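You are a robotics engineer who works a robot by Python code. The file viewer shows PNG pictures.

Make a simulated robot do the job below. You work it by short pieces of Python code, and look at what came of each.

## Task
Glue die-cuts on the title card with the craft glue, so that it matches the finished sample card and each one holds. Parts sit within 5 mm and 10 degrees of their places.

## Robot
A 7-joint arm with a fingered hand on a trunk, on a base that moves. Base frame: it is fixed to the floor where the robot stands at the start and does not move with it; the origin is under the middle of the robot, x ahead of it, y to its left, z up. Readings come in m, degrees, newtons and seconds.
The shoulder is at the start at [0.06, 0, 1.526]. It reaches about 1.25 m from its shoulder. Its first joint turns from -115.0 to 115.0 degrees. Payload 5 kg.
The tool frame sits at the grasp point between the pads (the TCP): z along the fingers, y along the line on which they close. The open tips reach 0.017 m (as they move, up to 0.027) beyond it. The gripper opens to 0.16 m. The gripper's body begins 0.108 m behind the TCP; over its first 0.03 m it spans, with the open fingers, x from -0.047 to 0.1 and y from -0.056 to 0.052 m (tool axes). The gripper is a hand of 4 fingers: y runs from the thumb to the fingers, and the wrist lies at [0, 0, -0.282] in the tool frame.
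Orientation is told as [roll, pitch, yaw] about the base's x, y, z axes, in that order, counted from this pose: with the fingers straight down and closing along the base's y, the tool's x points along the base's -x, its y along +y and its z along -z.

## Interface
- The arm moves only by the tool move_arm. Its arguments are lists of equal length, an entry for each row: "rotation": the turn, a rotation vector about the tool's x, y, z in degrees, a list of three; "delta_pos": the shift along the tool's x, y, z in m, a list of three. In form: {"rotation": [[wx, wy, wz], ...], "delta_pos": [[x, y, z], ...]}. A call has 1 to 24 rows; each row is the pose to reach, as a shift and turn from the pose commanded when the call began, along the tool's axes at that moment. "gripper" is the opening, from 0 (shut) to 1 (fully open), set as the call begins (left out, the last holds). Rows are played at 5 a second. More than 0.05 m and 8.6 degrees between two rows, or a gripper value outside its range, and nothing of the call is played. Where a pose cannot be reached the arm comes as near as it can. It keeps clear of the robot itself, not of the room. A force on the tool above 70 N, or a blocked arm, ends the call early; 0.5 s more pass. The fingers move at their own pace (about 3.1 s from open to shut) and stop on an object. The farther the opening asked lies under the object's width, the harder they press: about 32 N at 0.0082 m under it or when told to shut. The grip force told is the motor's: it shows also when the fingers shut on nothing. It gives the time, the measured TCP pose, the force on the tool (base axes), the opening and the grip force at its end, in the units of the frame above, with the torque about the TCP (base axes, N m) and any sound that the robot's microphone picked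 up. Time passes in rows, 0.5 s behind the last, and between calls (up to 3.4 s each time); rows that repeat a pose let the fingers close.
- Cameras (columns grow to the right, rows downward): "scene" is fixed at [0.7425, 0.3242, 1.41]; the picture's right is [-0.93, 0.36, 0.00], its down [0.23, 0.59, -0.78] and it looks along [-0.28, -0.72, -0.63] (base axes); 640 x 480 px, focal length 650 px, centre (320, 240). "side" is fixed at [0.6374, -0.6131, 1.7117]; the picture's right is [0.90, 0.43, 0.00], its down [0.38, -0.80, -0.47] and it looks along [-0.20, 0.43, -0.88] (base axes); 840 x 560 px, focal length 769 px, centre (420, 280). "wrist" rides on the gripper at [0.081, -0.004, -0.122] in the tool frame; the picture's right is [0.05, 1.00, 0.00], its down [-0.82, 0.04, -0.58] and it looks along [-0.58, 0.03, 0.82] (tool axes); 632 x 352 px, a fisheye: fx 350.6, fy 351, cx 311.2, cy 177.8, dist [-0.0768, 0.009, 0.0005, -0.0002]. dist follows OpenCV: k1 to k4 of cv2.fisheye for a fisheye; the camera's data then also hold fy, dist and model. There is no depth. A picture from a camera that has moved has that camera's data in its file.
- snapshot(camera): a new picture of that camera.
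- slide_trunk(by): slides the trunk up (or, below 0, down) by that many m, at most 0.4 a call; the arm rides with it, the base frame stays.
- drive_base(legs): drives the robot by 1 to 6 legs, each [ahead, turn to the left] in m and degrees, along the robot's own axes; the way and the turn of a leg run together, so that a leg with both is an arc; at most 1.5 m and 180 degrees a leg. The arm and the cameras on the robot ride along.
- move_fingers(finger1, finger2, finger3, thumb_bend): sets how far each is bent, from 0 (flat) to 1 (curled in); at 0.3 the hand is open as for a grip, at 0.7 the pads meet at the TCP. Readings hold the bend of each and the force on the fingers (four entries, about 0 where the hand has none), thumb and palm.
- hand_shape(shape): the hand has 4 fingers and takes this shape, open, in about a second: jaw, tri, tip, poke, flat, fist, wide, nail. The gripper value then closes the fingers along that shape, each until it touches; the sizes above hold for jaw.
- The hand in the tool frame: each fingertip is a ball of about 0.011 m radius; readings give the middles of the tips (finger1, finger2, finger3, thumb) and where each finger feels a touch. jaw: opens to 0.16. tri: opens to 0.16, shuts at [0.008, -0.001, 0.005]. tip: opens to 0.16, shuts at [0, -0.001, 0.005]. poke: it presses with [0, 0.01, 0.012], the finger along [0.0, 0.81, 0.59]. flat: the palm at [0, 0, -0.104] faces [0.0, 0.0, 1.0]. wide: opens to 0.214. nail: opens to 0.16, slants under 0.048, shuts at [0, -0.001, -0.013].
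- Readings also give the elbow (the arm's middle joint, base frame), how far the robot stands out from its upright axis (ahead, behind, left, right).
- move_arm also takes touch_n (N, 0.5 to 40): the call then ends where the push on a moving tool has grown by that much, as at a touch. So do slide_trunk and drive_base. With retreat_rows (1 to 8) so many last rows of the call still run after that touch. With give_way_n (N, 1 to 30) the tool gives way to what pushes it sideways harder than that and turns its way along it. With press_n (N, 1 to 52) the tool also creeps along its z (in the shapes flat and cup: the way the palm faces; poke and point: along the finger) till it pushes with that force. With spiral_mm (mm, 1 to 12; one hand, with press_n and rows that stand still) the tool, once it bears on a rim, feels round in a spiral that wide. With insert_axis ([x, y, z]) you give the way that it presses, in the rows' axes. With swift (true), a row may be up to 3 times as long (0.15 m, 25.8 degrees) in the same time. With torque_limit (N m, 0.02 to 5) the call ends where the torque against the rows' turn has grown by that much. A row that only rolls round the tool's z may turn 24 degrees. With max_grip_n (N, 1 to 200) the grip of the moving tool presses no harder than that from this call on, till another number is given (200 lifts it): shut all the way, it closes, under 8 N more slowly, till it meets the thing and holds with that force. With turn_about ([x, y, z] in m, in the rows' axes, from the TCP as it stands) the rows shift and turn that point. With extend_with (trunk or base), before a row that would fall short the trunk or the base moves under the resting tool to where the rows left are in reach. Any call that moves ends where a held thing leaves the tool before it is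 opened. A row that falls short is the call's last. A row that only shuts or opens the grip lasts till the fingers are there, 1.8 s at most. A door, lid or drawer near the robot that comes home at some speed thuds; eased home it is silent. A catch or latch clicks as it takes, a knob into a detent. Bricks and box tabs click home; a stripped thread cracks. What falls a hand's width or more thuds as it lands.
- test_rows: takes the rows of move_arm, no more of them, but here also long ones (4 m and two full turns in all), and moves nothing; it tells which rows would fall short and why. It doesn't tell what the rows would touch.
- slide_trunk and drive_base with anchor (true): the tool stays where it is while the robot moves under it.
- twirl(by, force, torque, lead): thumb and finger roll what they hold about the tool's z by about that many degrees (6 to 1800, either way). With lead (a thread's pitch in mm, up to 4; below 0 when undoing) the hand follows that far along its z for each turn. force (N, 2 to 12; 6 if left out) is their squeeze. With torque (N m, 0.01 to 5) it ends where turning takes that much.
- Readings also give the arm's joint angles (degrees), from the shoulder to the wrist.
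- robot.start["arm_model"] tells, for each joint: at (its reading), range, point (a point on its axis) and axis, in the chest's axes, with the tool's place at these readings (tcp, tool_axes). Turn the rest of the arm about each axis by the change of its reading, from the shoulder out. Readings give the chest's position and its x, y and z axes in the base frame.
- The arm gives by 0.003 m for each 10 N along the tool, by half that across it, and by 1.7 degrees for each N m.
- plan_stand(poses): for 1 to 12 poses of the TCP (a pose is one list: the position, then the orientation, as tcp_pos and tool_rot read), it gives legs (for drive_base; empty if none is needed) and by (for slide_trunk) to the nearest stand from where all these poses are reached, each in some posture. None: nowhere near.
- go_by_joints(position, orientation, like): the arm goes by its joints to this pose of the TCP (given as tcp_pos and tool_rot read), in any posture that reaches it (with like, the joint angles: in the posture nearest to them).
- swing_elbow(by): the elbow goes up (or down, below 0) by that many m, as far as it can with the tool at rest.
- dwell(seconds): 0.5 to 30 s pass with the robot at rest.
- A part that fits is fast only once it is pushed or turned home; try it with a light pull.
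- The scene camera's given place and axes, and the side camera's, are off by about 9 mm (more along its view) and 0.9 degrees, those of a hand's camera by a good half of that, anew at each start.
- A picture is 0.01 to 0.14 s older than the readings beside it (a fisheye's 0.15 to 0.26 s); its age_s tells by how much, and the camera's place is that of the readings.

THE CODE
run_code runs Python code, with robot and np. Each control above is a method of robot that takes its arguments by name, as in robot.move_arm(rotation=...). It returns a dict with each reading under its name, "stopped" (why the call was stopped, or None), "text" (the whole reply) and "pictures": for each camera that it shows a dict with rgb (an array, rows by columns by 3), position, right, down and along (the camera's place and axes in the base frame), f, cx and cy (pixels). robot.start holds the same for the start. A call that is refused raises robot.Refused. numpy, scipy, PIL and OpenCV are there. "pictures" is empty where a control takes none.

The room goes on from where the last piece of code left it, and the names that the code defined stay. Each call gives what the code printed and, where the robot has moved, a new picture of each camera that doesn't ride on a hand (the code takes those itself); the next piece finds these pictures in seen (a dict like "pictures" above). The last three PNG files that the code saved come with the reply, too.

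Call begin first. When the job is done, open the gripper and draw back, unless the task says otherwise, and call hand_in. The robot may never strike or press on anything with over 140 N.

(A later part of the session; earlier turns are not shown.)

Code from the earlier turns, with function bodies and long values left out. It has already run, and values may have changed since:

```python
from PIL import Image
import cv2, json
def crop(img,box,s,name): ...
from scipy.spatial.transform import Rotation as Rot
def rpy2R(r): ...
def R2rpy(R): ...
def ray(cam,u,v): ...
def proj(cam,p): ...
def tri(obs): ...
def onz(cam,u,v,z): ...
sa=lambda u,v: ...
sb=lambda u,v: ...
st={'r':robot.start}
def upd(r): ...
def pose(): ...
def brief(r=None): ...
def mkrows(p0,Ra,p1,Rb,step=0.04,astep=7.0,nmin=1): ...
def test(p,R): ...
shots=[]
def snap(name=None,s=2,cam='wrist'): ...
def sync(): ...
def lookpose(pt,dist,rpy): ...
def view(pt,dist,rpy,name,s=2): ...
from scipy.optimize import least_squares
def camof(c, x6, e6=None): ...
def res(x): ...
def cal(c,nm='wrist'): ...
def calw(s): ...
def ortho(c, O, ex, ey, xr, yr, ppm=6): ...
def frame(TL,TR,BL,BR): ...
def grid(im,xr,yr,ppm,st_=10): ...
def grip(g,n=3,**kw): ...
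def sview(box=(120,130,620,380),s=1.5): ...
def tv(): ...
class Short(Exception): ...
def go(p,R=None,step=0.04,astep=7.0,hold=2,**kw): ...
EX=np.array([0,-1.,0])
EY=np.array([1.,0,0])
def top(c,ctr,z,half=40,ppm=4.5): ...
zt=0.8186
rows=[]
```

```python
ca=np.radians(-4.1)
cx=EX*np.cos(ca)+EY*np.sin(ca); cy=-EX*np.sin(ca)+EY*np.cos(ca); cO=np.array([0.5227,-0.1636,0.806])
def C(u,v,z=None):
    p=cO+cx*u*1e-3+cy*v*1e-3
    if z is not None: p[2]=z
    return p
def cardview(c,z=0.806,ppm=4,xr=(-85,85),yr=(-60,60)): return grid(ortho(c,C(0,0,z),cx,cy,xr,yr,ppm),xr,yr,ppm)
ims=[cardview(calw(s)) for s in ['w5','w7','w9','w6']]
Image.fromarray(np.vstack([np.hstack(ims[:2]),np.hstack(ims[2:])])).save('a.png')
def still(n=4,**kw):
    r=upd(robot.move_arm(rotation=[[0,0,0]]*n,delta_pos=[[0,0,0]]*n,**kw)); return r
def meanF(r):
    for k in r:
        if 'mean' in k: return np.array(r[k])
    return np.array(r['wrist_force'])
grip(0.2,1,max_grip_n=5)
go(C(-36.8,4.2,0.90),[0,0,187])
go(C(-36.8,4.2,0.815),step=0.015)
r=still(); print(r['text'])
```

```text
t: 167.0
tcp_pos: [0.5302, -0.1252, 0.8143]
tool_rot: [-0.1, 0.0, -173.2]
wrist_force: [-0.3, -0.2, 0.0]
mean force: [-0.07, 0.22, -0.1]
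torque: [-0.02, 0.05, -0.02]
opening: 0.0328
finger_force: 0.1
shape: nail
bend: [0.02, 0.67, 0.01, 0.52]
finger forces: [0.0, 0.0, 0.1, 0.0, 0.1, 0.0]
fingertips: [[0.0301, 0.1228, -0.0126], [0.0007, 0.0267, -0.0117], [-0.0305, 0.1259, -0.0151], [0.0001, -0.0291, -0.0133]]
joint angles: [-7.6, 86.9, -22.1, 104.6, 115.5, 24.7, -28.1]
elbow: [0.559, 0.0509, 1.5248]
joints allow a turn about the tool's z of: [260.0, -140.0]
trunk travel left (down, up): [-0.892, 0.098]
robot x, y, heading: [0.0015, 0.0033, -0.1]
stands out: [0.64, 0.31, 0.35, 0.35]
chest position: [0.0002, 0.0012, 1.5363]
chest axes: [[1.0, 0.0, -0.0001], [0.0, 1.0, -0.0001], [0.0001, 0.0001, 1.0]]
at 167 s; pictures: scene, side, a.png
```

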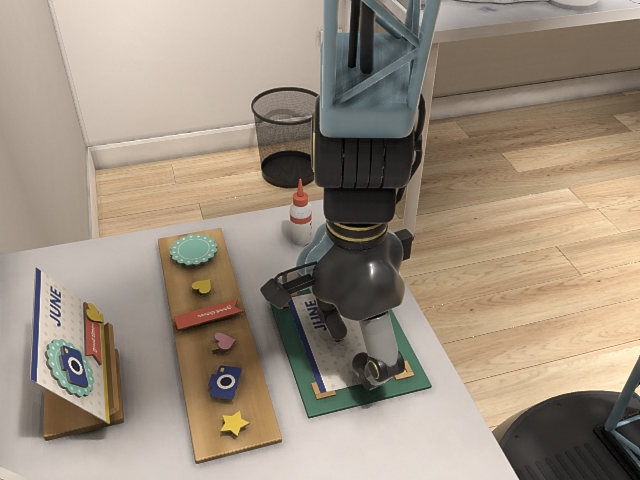

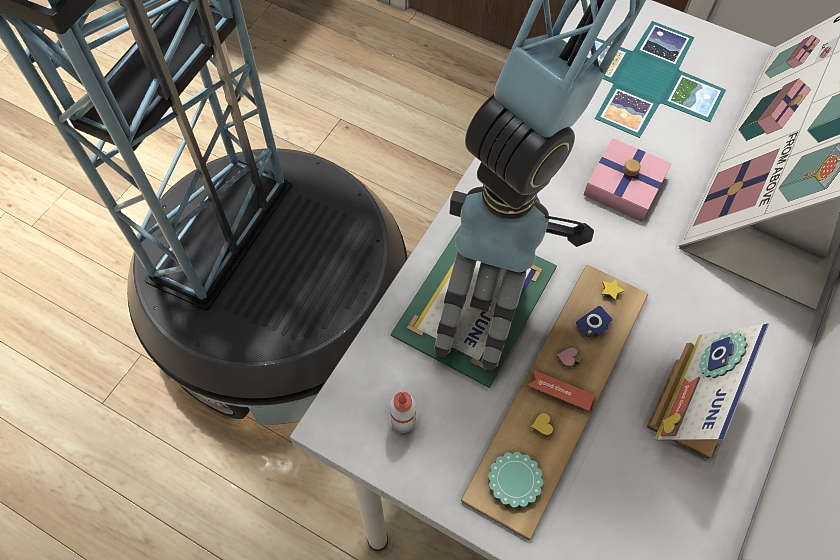

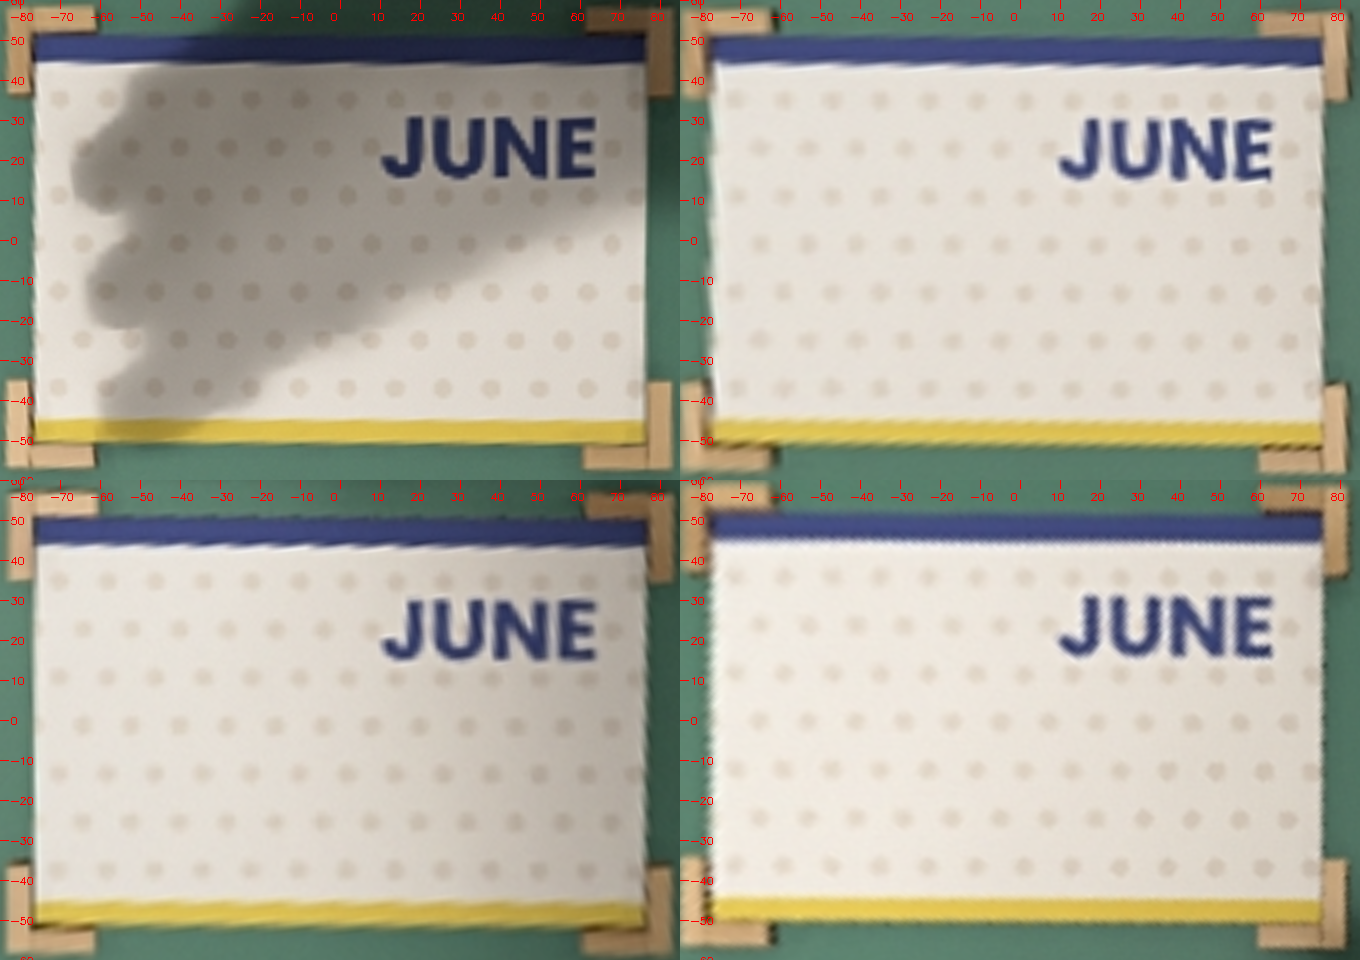

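```python
def rebase():
    st['cmd']=pose()
def fine(p,R=None,n=2,tol=0.0005):
    p=np.array(p,float); R=st['cmd'][1] if R is None else (rpy2R(R) if np.shape(R)==(3,) else R)
    for i in range(n):
        pm,Rm=pose()
        if np.linalg.norm(pm-p)<tol and np.degrees(Rot.from_matrix(Rm.T@R).magnitude())<0.3: break
        rebase(); go(p,R,hold=3)
    st['cmd']=(p,R)
def probe(zmin,dz=0.0007,thr=1.2,verbose=True):
    out=[]
    while True:
        p,R=st['cmd']
        if p[2]-dz<zmin: break
        r=go(p-[0,0,dz],hold=4); F=meanF(r); out.append((p[2]-dz,r['tcp_pos'][2],F[2]))
        if verbose: print(round(p[2]-dz,4),r['tcp_pos'],F,r['finger forces'])
        if F[2]>thr: break
    return out
fine(C(-36.8,4.2,0.811),[0,0,187]); brief()
o=probe(0.800,thr=2.5)
print(st['r']['fingertips'])
go(st['cmd'][0]+[0,0,0.03],step=0.015)
```

```text
{'t': 167.9, 'stopped': None, 'tcp_pos': [0.5299, -0.127, 0.811], 'tool_rot': [-0.1, 0.0, -173.2], 'wrist_force': [0.1, -0.3, -0.3], 'opening': 0.0328, 'finger_force': 0.0, 'joint angles': [-7.5, 87.3, -22.1, 104.3, 115.6, 24.8, -28.3]} []
0.8103 [0.5295, -0.1272, 0.8105] [-0.31  0.11 -0.05] [0.0, 0.1, 0.1, 0.0, 0.0, 0.1]
0.8096 [0.5296, -0.1278, 0.8105] [ 0.22  0.09 -0.12] [0.1, 0.0, 0.0, 0.0, 0.1, 0.0]
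0.8089 [0.5296, -0.1278, 0.8105] [-0.12  0.   -0.2 ] [0.0, 0.1, 0.0, 0.1, 0.0, 0.0]
0.8082 [0.5298, -0.1287, 0.8105] [-0.1  -0.01  0.  ] [0.0, 0.0, 0.1, 0.1, 0.0, 0.1]
0.8075 [0.5298, -0.1287, 0.8105] [-0.25 -0.17  0.22] [0.0, 0.1, 0.0, 0.0, 0.1, 0.0]
0.8068 [0.5289, -0.1285, 0.8072] [-0.2   0.02  0.35] [0.1, 0.0, 0.0, 0.0, 0.1, 0.1]
0.8061 [0.5289, -0.1285, 0.8072] [ 0.18  0.01 -0.04] [0.1, 0.0, 0.0, 0.1, 0.0, 0.0]
0.8054 [0.5296, -0.1275, 0.8058] [-0.37 -0.14  0.  ] [0.1, 0.0, 0.0, 0.0, 0.0, 0.1]
0.8047 [0.5295, -0.1282, 0.8054] [-0.06 -0.5   0.68] [0.4, 0.0, 0.0, 0.0, 0.3, 0.1]
0.804 [0.5294, -0.1282, 0.8054] [-0.01  0.    0.64] [0.0, 0.1, 0.0, 0.0, 0.4, 0.1]
0.8033 [0.5295, -0.1284, 0.8052] [ 0.04 -0.21  2.97] [0.1, 2.4, 0.0, 0.0, 0.4, 0.0]
[[0.0304, 0.1226, -0.0145], [-0.0001, 0.0255, -0.0117], [-0.0305, 0.1259, -0.0151], [-0.0007, -0.0287, -0.0143]]
at 181 s; pictures: scene, side
```

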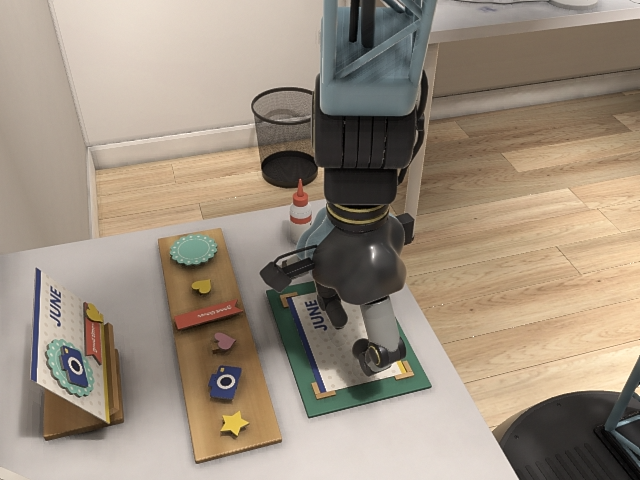

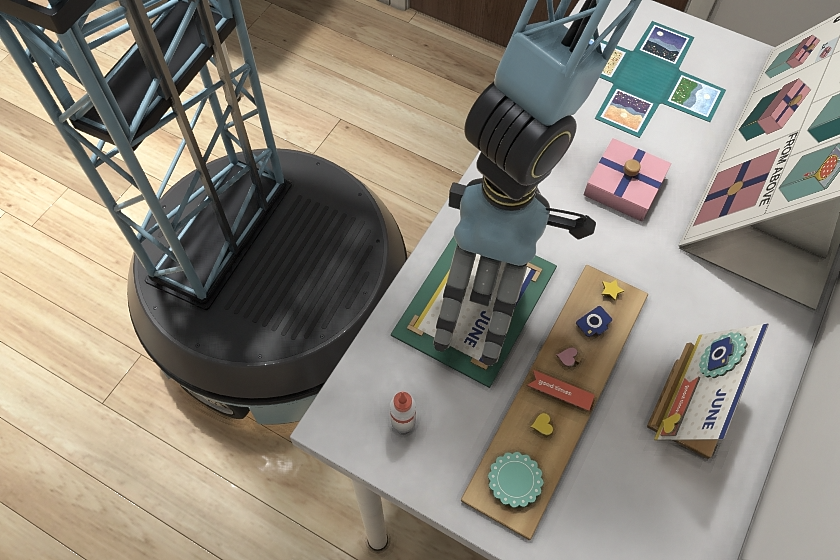

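```python
go(st['cmd'][0]+[0,0,0.05])
dO=np.array([0.6578,-0.3645,0.8186])
go([0.62,-0.2,0.90],gripper=0.1)
go([dO[0],dO[1],0.88])
go([dO[0],dO[1],0.828],step=0.015); still(2)
fine([dO[0],dO[1],0.824]); brief()
o=probe(0.813,dz=0.001,thr=1.5)
go(st['cmd'][0]+[0,0,0.02],step=0.01)
grip(0.40,10); brief(); c=snap('w18')
```

```text
{'t': 188.8, 'stopped': None, 'tcp_pos': [0.6567, -0.3656, 0.8251], 'tool_rot': [-0.3, 0.0, -173.2], 'wrist_force': [0.1, -0.3, 0.1], 'opening': 0.0156, 'finger_force': 0.1, 'joint angles': [9.0, 92.8, -34.4, 74.0, 72.4, 36.4, 7.6]} []
0.823 [0.6567, -0.3654, 0.825] [-0.22 -0.16  0.04] [0.1, 0.0, 0.1, 0.0, 0.0, 0.0]
0.822 [0.6572, -0.3649, 0.8233] [ 0.15  0.28 -0.07] [0.0, 0.0, 0.1, 0.1, 0.0, 0.0]
0.821 [0.6577, -0.3661, 0.8219] [0.08 0.35 0.25] [0.1, 0.0, 0.0, 0.0, 0.0, 0.0]
0.82 [0.6563, -0.3656, 0.8205] [ 0.05 -0.12 -0.4 ] [0.0, 0.1, 0.0, 0.0, 0.0, 0.1]
0.819 [0.6571, -0.3647, 0.8195] [-0.03  0.02  0.2 ] [0.0, 0.0, 0.0, 0.0, 0.0, 0.0]
0.818 [0.6586, -0.3648, 0.8194] [-0.05 -0.16  0.31] [0.0, 0.0, 0.1, 0.1, 0.0, 0.0]
0.817 [0.6564, -0.3656, 0.8184] [-0.21 -0.36  0.27] [0.0, 0.0, 0.0, 0.1, 0.1, 0.1]
0.816 [0.6575, -0.3655, 0.8177] [-0.1  -0.1   1.17] [0.0, 1.3, 0.0, 0.0, 0.7, 0.1]
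0.815 [0.6576, -0.3654, 0.8179] [-0.1   0.61  3.14] [0.1, 1.3, 0.0, 0.0, 1.9, 0.1]
{'t': 203.5, 'stopped': None, 'tcp_pos': [0.6581, -0.3649, 0.8358], 'tool_rot': [-0.3, 0.0, -173.2], 'wrist_force': [-0.4, -0.8, 0.4], 'opening': 0.0636, 'finger_force': 0.1, 'joint angles': [8.9, 91.5, -34.1, 75.4, 71.9, 36.3, 7.4]} []
at 204 s; pictures: scene, side, w18.png
```

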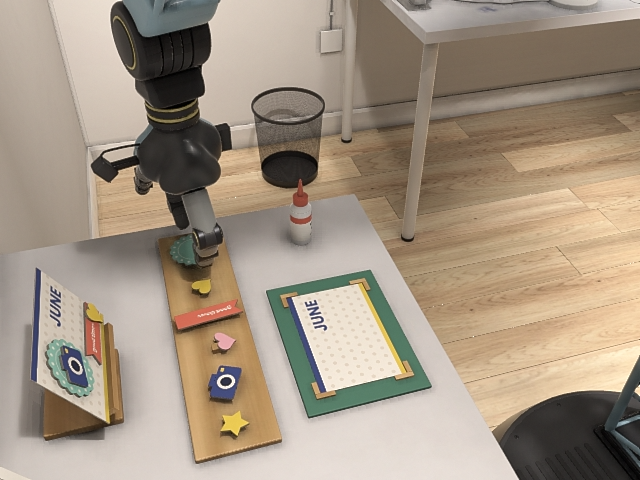

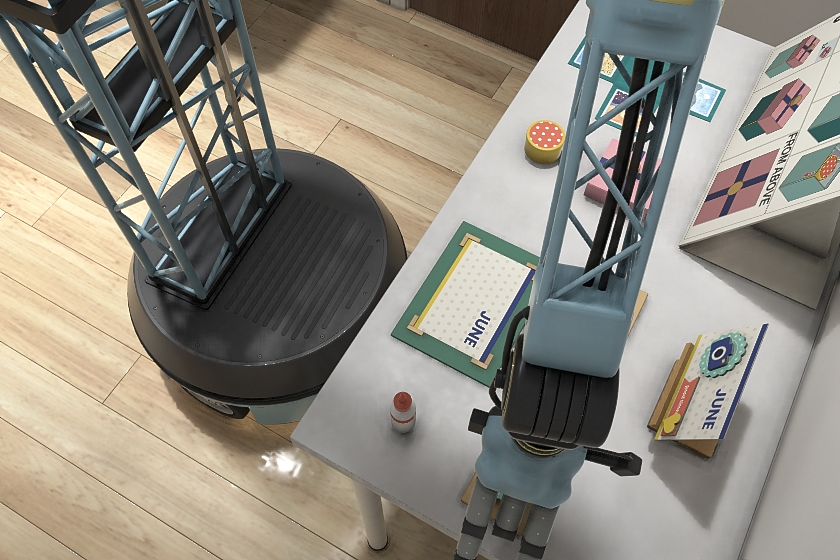

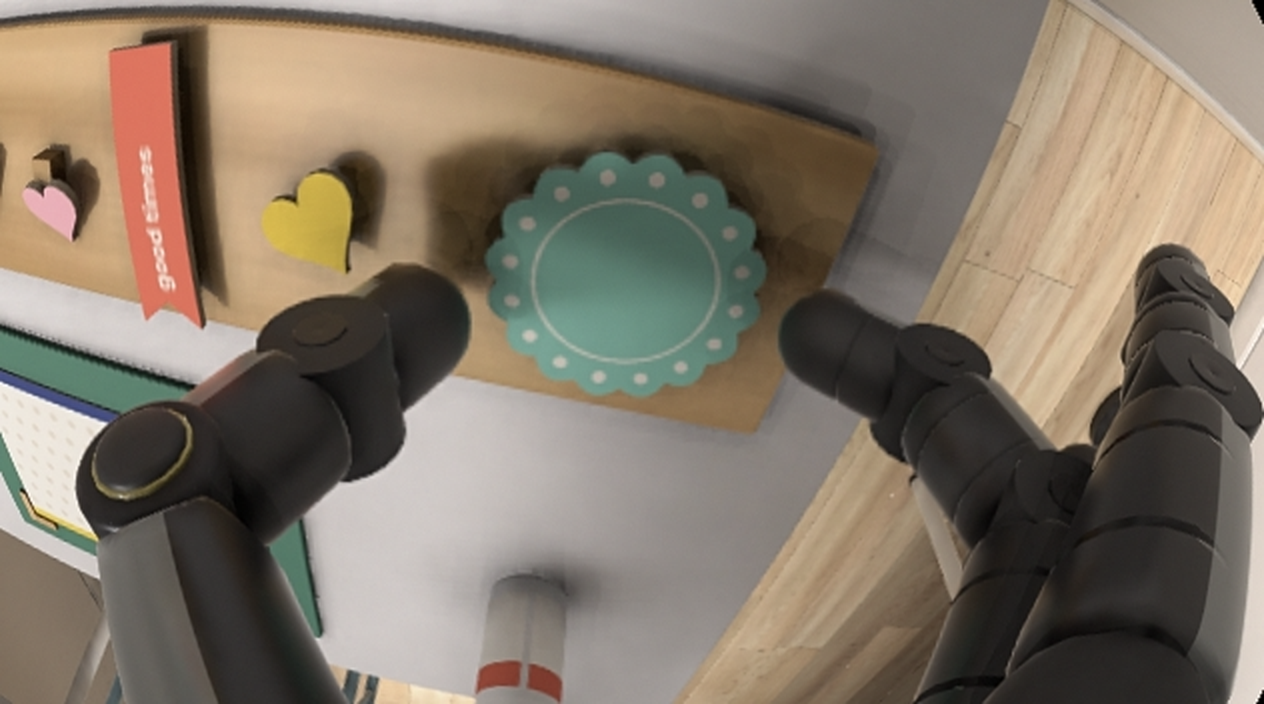

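```python
def toolview(c,z,half=45,ppm=6):
    # top view centred on the TCP: right = tool y, up = tool x
    R=c['R'];p=c['tcp']; ey=R[:,0].copy();ey[2]=0;ey/=np.linalg.norm(ey); ex=np.cross(ey,[0,0,1.])
    im=grid(ortho(cal(c),[p[0],p[1],z],ex,ey,(-half,half),(-half,half),ppm),(-half,half),(-half,half),ppm)
    m=int(half*ppm); cv2.drawMarker(im,(m,m),(255,0,0),cv2.MARKER_CROSS,16,1); return im
def zoom(c,box=(200,70,440,250),s=3):
    im=Image.fromarray(c['rgb']).crop(box); return np.array(im.resize((int(im.width*s),int(im.height*s)),Image.LANCZOS))
r=grip(0.342,6); print(r['opening'],r['fingertips'])
R=rpy2R([0,0,187]); tgt=dO+R[:,1]*0.0008
fine([tgt[0],tgt[1],0.828],R); c=snap(); brief()
Image.fromarray(np.hstack([toolview(c,0.8186),zoom(c)])).save('a.png')
```

```text
0.0547 [[0.0302, 0.1241, -0.0149], [0.0005, 0.0379, -0.0066], [-0.0296, 0.1242, -0.0138], [-0.0001, -0.04, -0.0085]]
{'t': 207.5, 'stopped': None, 'tcp_pos': [0.6583, -0.3636, 0.8283], 'tool_rot': [0.4, 0.2, -172.8], 'wrist_force': [-0.6, 0.5, -0.2], 'opening': 0.0547, 'finger_force': 0.1, 'joint angles': [8.9, 92.1, -33.7, 74.9, 72.1, 35.2, 6.9]} []
at 208 s; pictures: scene, side, a.png
```

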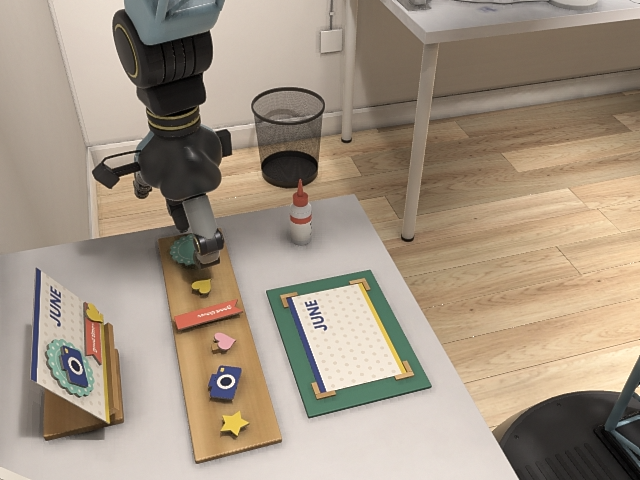

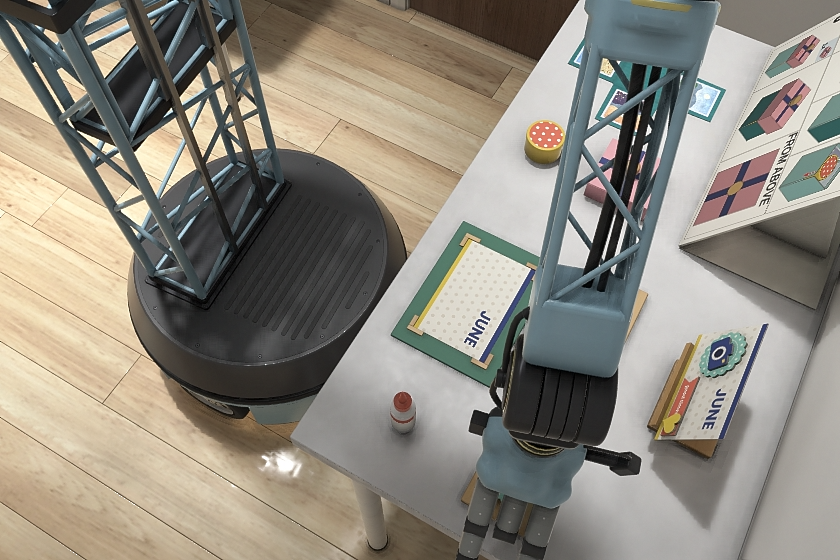

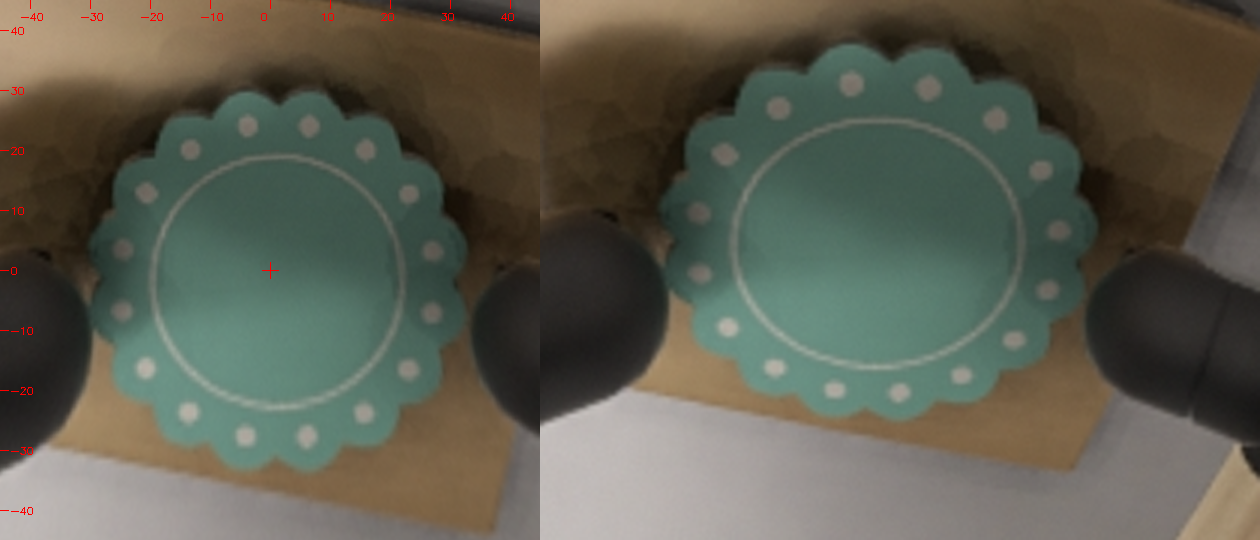

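```python
pm,Rm=pose(); dT=pm+R[:,0]*-0.0017; dT[2]=0.8196
rebase(); go(dT,R,step=0.003,hold=4); brief(); print(meanF(st['r']),st['r']['finger forces'])
c0=snap()
fine(dT,R); brief()
r=grip(0.0,10,max_grip_n=3); print(r['text'])
c=snap()
Image.fromarray(np.vstack([np.hstack([toolview(c0,0.8186),zoom(c0)]),np.hstack([toolview(c,0.8186),zoom(c)])])).save('a.png')
```

```text
{'t': 209.0, 'stopped': None, 'tcp_pos': [0.6569, -0.3643, 0.8177], 'tool_rot': [0.3, -0.3, -172.7], 'wrist_force': [0.1, 0.4, 1.5], 'opening': 0.0542, 'finger_force': 0.1, 'joint angles': [9.1, 93.2, -33.9, 73.6, 71.5, 35.6, 7.9]} []
[ 0.13 -0.07  0.42] [0.0, 0.3, 0.1, 0.1, 0.3, 0.1]
{'t': 210.8, 'stopped': None, 'tcp_pos': [0.656, -0.3629, 0.8215], 'tool_rot': [0.1, 0.6, -173.2], 'wrist_force': [-0.1, 0.5, -0.6], 'opening': 0.0542, 'finger_force': 0.1, 'joint angles': [9.3, 92.7, -33.6, 74.5, 72.9, 35.4, 6.7]} []
t: 215.1
tcp_pos: [0.656, -0.363, 0.8215]
tool_rot: [0.1, 0.6, -173.2]
wrist_force: [0.6, 0.3, 0.3]
mean force: [0.22, 0.02, 0.08]
torque: [-0.01, 0.02, 0.02]
opening: 0.0001
finger_force: 3.2
shape: nail
bend: [0.14, 0.75, 0.13, 0.85]
finger forces: [0.0, 0.1, 0.0, 0.1, 0.0, 0.0]
fingertips: [[0.0302, 0.1107, -0.0042], [0.0007, 0.0065, -0.0114], [-0.0299, 0.1119, -0.0051], [0.0002, -0.0128, -0.0136]]
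joint angles: [9.3, 92.7, -33.6, 74.4, 72.9, 35.4, 6.7]
elbow: [0.5491, -0.1032, 1.4715]
joints allow a turn about the tool's z of: [160.0, -260.0]
trunk travel left (down, up): [-0.886, 0.104]
robot x, y, heading: [0.0015, 0.0033, -0.1]
stands out: [0.762, 0.31, 0.35, 0.494]
chest position: [0.0002, -0.0002, 1.529]
chest axes: [[1.0, 0.0, -0.0001], [0.0, 1.0, 0.0001], [0.0001, -0.0001, 1.0]]
at 215 s; pictures: scene, side, a.png
```

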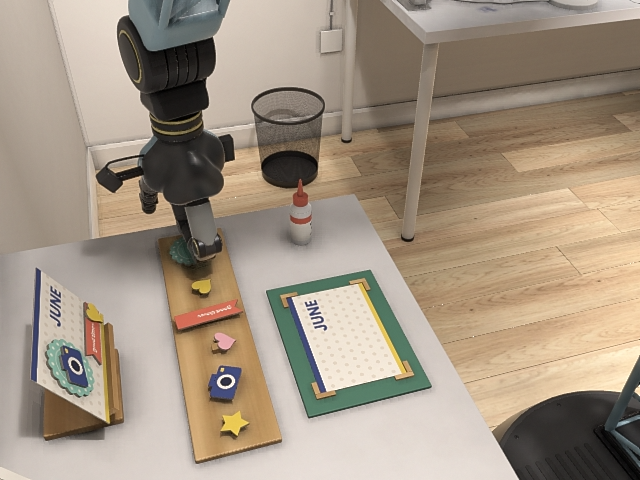

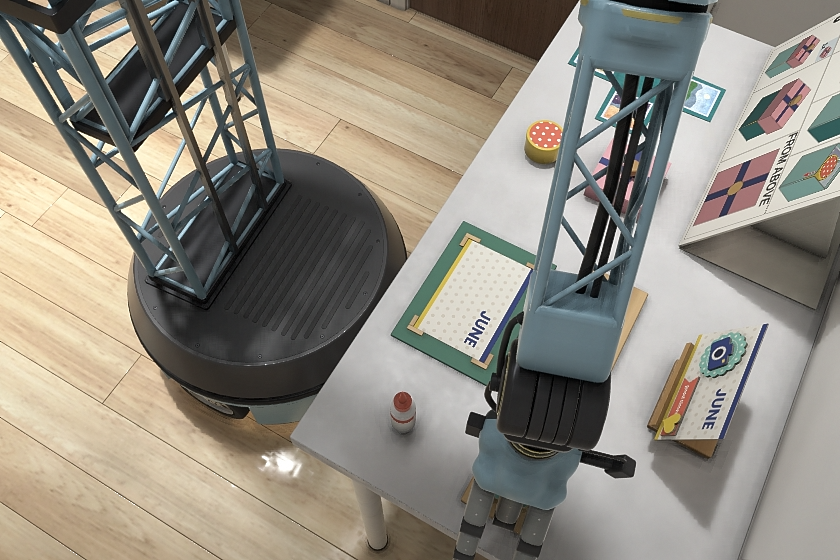

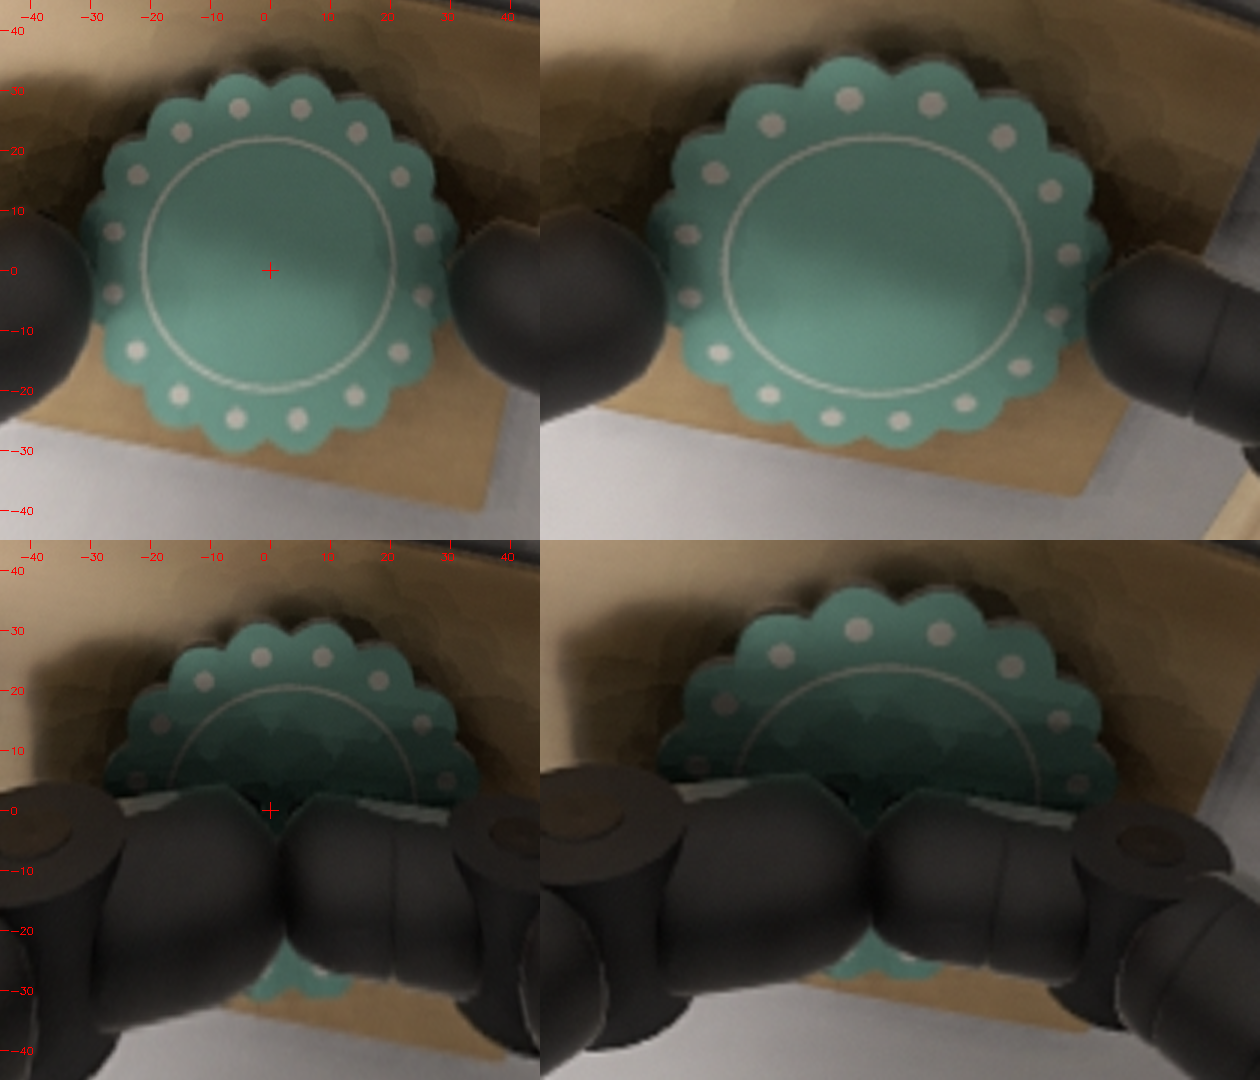

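```python
def shift(d,hold=3,step=0.003,**kw):
    return go(st['cmd'][0]+np.array(d,float),step=step,hold=hold,**kw)
def descend(z,dz=0.0007,fmax=2.0,nmax=25,verbose=False):
    for i in range(nmax):
        zm=pose()[0][2]
        if zm<=z+0.0005: break
        d=dz if zm-z<0.004 else zm-z-0.0035
        r=shift([0,0,-max(d,dz)],hold=2,step=0.002); F=meanF(r)
        if verbose: print(r['tcp_pos'],F)
        if F[2]>fmax and meanF(still(3))[2]>fmax*0.8: print('touch',r['tcp_pos'],F); break
    return st['r']
def findblobs(c,z,half=45,ppm=6):
    R=c['R'];p=c['tcp']; ey=R[:,0].copy();ey[2]=0;ey/=np.linalg.norm(ey); ex=np.cross(ey,[0,0,1.])
    return ortho(cal(c),[p[0],p[1],z],ex,ey,(-half,half),(-half,half),ppm),ex,ey
def doily_fit(im,half=45,ppm=6):
    g=im[...,0].astype(np.float32); g=np.log(g+8); g=cv2.GaussianBlur(g,(0,0),0.7*ppm)-cv2.GaussianBlur(g,(0,0),2.2*ppm)
    from scipy.ndimage import map_coordinates
    from scipy.optimize import minimize
    def sc(x):
        a=np.radians(x[2]+22.5*np.arange(16)); u=(x[0]+x[3]*np.cos(a)+half)*ppm-.5; v=(half-x[1]-x[3]*np.sin(a))*ppm-.5
        return -np.clip(map_coordinates(g,[v,u],order=1),-0.05,0.5).sum()
    b=min(([u,v,a,26.3] for u in np.arange(-8,8.1,1) for v in np.arange(-8,8.1,1) for a in np.arange(0,22.5,2.5)),key=sc)
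    o=minimize(sc,b,method='Nelder-Mead',options=dict(initial_simplex=np.array(b)+np.vstack([np.zeros(4),np.diag([.5,.5,1,.3])])))
    return o.x,o.fun
shift([0,0,0.008]); grip(0.35,10,max_grip_n=3)
c=snap(); im,ex,ey=findblobs(c,0.8186); x,s=doily_fit(im); print(x,s); brief()
shift(ex*(x[0]-0.6)*1e-3*0.8+ey*x[1]*1e-3*0.8+[0,0,-0.004])
c=snap(); im,ex,ey=findblobs(c,0.8186); x,s=doily_fit(im); print(x,s); brief()
descend(0.8186,verbose=True)
c0=snap(); im,ex,ey=findblobs(c0,0.8186); x,s=doily_fit(im); print(x,s); brief(); print(st['r']['finger forces'])
Image.fromarray(np.hstack([toolview(c0,0.8186),zoom(c0)])).save('a.png')
```

```text
[ 2.7643  0.845  11.331  26.3691] -5.105645179748535
{'t': 219.0, 'stopped': None, 'tcp_pos': [0.6563, -0.363, 0.8278], 'tool_rot': [0.1, 0.6, -173.2], 'wrist_force': [0.7, -0.5, 0.5], 'opening': 0.0557, 'finger_force': 0.0, 'joint angles': [9.1, 91.8, -33.6, 75.4, 72.7, 35.4, 6.4]} []
[ 1.5377  2.8815 11.2745 26.3061] -5.126743793487549
{'t': 220.1, 'stopped': None, 'tcp_pos': [0.6554, -0.3648, 0.8246], 'tool_rot': [0.1, 0.6, -173.2], 'wrist_force': [-0.1, -0.2, 0.0], 'opening': 0.0557, 'finger_force': 0.0, 'joint angles': [9.3, 92.3, -33.6, 74.8, 72.6, 35.5, 6.7]} []
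[0.6565, -0.3649, 0.8219] [ 0.39 -0.46  0.18]
[0.6564, -0.365, 0.8219] [-0.42 -0.17 -0.04]
[0.6566, -0.3661, 0.8203] [-0.33 -0.11  0.31]
[0.6564, -0.3656, 0.8192] [0.13 0.02 0.37]
[0.6563, -0.3656, 0.8191] [ 0.16 -0.27  0.23]
[0.6571, -0.3658, 0.8195] [-0.28  0.33  1.3 ]
[0.6571, -0.3658, 0.8191] [ 0.15 -0.11  2.35]
[ 0.0833  1.7491 10.9309 26.3615] -5.2107391357421875
{'t': 226.4, 'stopped': None, 'tcp_pos': [0.6558, -0.3655, 0.8181], 'tool_rot': [0.0, 0.6, -173.2], 'wrist_force': [0.3, 0.1, 2.1], 'opening': 0.0555, 'finger_force': 0.2, 'joint angles': [9.5, 92.9, -33.5, 74.0, 72.5, 35.3, 7.0]} []
[0.0, 1.0, 0.0, 0.0, 1.8, 0.1]
at 226 s; pictures: scene, side, a.png
```

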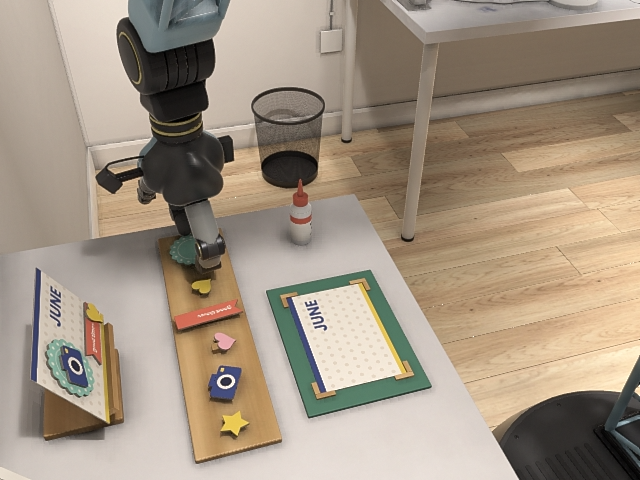

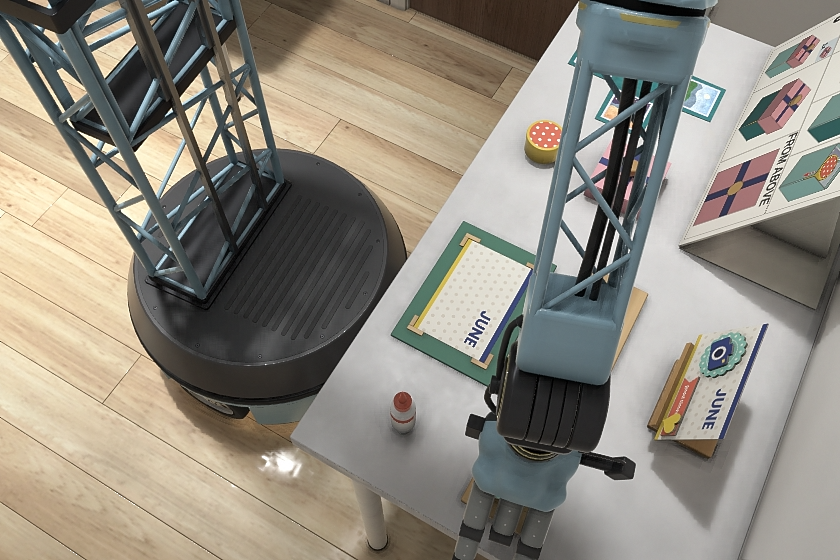

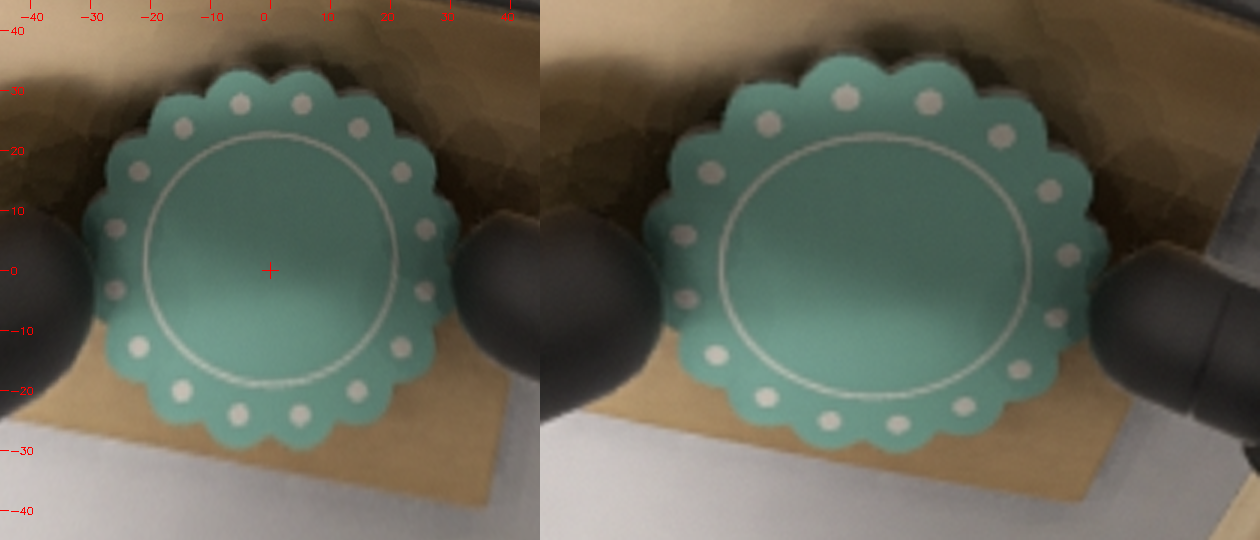

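```python
r=grip(0.0,6,max_grip_n=4); brief(); print(r['fingertips'],r['finger forces'],meanF(r),[l for l in r['text'].split('\n') if 'touch' in l])
c0=snap()
r=shift([0,0,0.015],step=0.004); brief(); print(r['fingertips'],r['finger forces'],meanF(r))
c=snap()
Image.fromarray(np.vstack([np.hstack([toolview(c0,0.8186),zoom(c0)]),np.hstack([toolview(c,c['tcp'][2]),zoom(c)])])).save('a.png')
s=snap(cam='scene'); crop(s['rgb'],(130,190,270,310),6,'b.png')
```

```text
{'t': 227.8, 'stopped': None, 'tcp_pos': [0.6558, -0.3657, 0.8183], 'tool_rot': [0.1, 0.6, -173.2], 'wrist_force': [0.1, 0.2, 1.0], 'opening': 0.0549, 'finger_force': 3.9, 'joint angles': [9.5, 92.9, -33.5, 74.0, 72.5, 35.3, 7.0]} []
[[0.0296, 0.1079, -0.002], [0.0001, 0.0367, -0.0064], [-0.0298, 0.1058, -0.0009], [0.0, -0.0401, -0.0077]] [0.0, 3.1, 0.0, 0.0, 2.8, 0.0] [0.08 0.02 1.92] ['touch: [-, [0.0005, 0.0316, -0.0001], -, [-0.0006, -0.0317, -0.001]]']
{'t': 229.5, 'stopped': None, 'tcp_pos': [0.6569, -0.3649, 0.8332], 'tool_rot': [0.1, 0.6, -173.2], 'wrist_force': [-0.3, -0.1, -0.4], 'opening': 0.0521, 'finger_force': 4.0, 'joint angles': [9.4, 91.4, -33.4, 75.7, 72.2, 35.3, 6.5]} []
[[0.0311, 0.1044, -0.001], [-0.0005, 0.0349, -0.0077], [-0.0298, 0.1058, -0.0009], [0.0, -0.0381, -0.0101]] [0.1, 2.6, 0.1, 0.0, 2.6, 0.1] [-0.19  0.32 -0.11]
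at 230 s; pictures: scene, side, a.png, b.png
```

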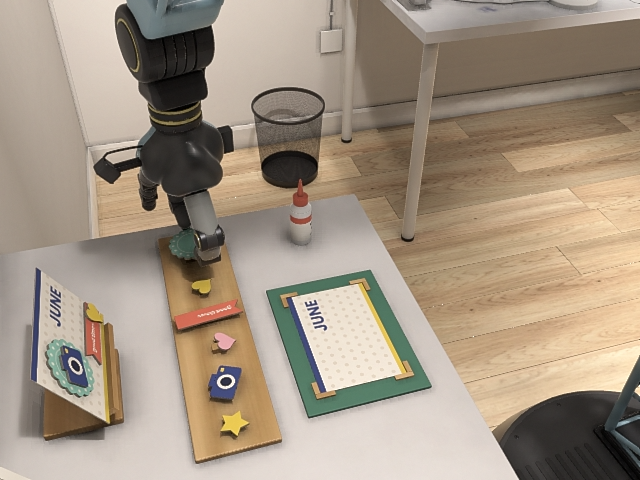

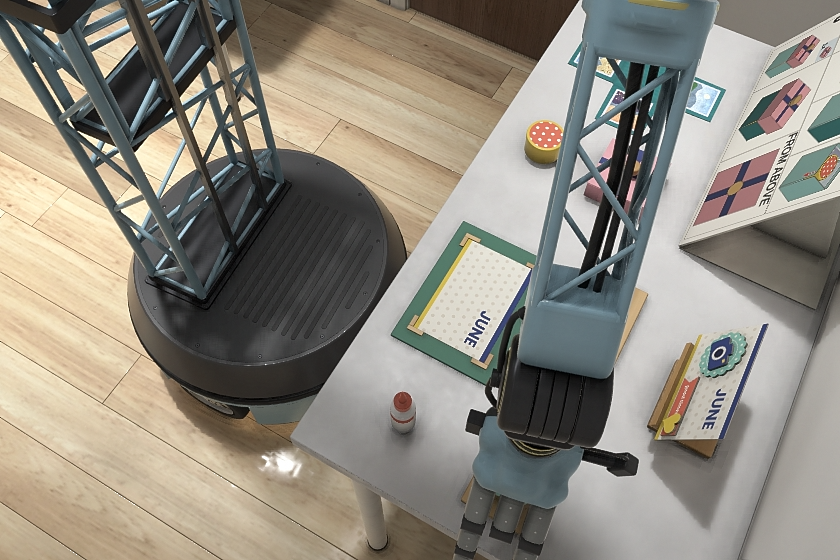

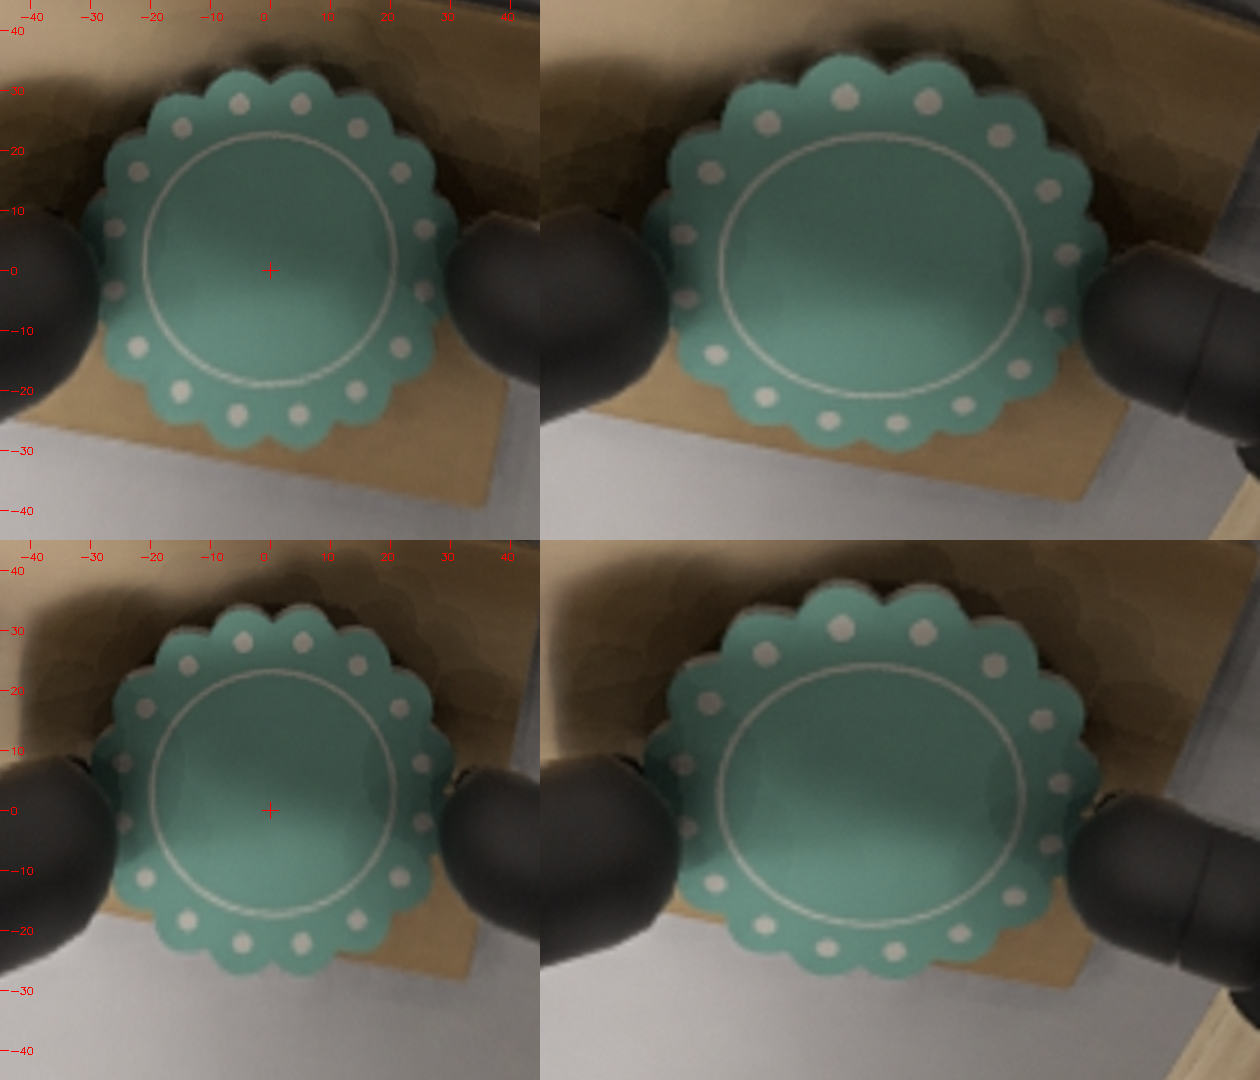

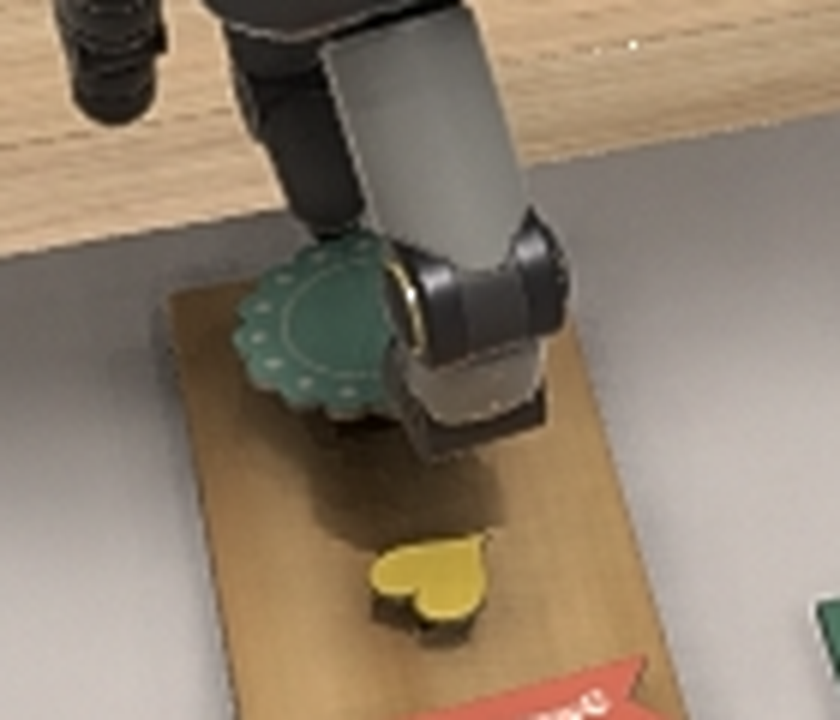

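```python
from scipy.ndimage import map_coordinates
def doily3d(c,z0,verbose=True):
    # returns the doily's top centre (base), normal, scallop angle in the tool view
    im,ex,ey=findblobs(c,z0); x,s=doily_fit(im); ppm=6;half=45
    g=np.log(im[...,0].astype(np.float32)+8); g=cv2.GaussianBlur(g,(0,0),0.7*ppm)-cv2.GaussianBlur(g,(0,0),2.2*ppm)
    cc=cal(c); O=np.array([c['tcp'][0],c['tcp'][1],z0]); uv=[];A=[]
    for k in range(16):
        a=np.radians(x[2]+22.5*k); u=int((x[0]+x[3]*np.cos(a)+half)*ppm); v=int((half-x[1]-x[3]*np.sin(a))*ppm); w=12
        pt=g[v-w:v+w+1,u-w:u+w+1]
        if pt.max()<0.12: continue
        m=np.clip(pt-0.4*pt.max(),0,None); vv,uu=np.mgrid[v-w:v+w+1,u-w:u+w+1]
        uc=(m*uu).sum()/m.sum()+.5; vc=(m*vv).sum()/m.sum()+.5
        uv.append(proj(cc,O+ex*(uc/ppm-half)*1e-3+ey*(half-vc/ppm)*1e-3)); A.append(22.5*k)
    uv=np.array(uv);A=np.radians(A); B=np.array([ex,ey,[0,0,1.]]).T
    def rs(q):
        M=B@Rot.from_rotvec([q[3],q[4],0]).as_matrix()@Rot.from_euler('z',q[5]).as_matrix()
        Pp=O+B@q[:3]+0.02635*(np.cos(A)[:,None]*M[:,0]+np.sin(A)[:,None]*M[:,1])
        return (proj(cc,Pp)-uv).ravel()
    o=least_squares(rs,[x[0]*1e-3,x[1]*1e-3,0,0,0,np.radians(x[2])],loss='soft_l1',f_scale=0.3)
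    q=o.x; Pc=O+B@q[:3]; rel=c['R'].T@(Pc-c['tcp'])
    if verbose: print('doily',Pc,'in tool mm',rel*1000,'tilt',np.degrees(q[3:5]),'ang',np.degrees(q[5]),'n',len(A),'rms',np.std(o.fun).round(2))
    return Pc,rel,np.degrees(q[3:6])
doily3d(c0,0.8186); doily3d(c,c['tcp'][2]-0.003)
r=still(10); print(r['opening'],r['finger_force'],r['touch']); c=snap(); Pc,rel,an=doily3d(c,c['tcp'][2]-0.003)
```

```text
doily [ 0.6577 -0.3654  0.8188] in tool mm [ 1.8906 -0.0972 -0.4865] tilt [0.0396 0.3363] ang 10.94709940678233 n 16 rms 0.14
doily [ 0.6573 -0.3655  0.8291] in tool mm [0.2762 0.5913 4.0908] tilt [-0.3204  0.2278] ang 11.137348688405595 n 16 rms 0.22
0.052 3.9 [None, [0.0025, 0.0299, 0.0037], None, [0.0005, -0.0317, 0.0033]]
doily [ 0.6572 -0.3656  0.8293] in tool mm [0.1827 0.7506 3.9259] tilt [-0.3288  0.8075] ang 11.12588635958936 n 16 rms 0.2
at 232 s; pictures: scene, side
```

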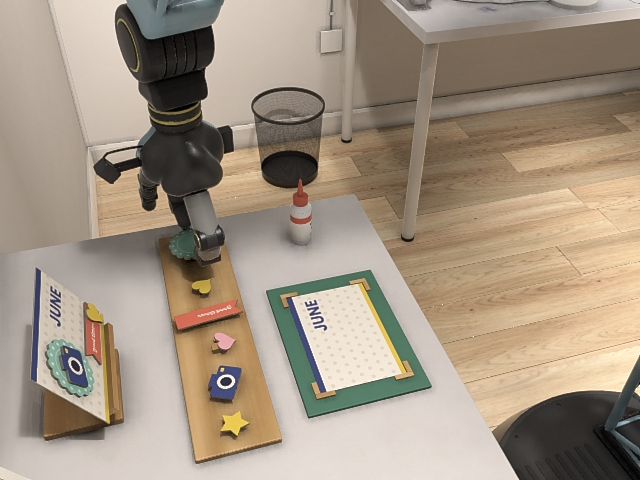

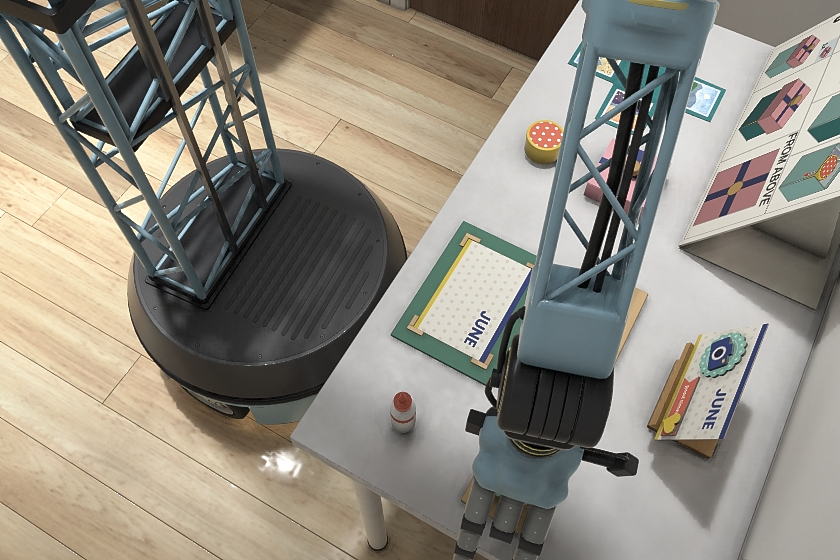

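```python
descend(0.8195,fmax=3.0,verbose=True)
r=still(3); print(r['tcp_pos'],r['opening'],r['finger_force'],r['touch'],meanF(r)); c=snap(); Pc,rel,an=doily3d(c,0.8186)
```

```text
[0.6568, -0.3666, 0.8218] [-0.01  0.18 -0.16]
[0.6568, -0.3655, 0.8222] [ 0.02 -0.02  0.  ]
[0.6568, -0.3655, 0.8222] [ 0.05  0.31 -0.14]
[0.6578, -0.3652, 0.8194] [0.24 0.36 0.34]
[0.6578, -0.3652, 0.8193] 0.052 4.7 [None, [0.0022, 0.0313, 0.0029], None, [0.0008, -0.0325, 0.0031]] [-0.17  0.2  -0.01]
doily [ 0.658  -0.3669  0.8184] in tool mm [0.0085 1.6764 0.8932] tilt [-0.1309  0.1661] ang 11.085671194505958 n 16 rms 0.14
at 236 s; pictures: scene, side
```

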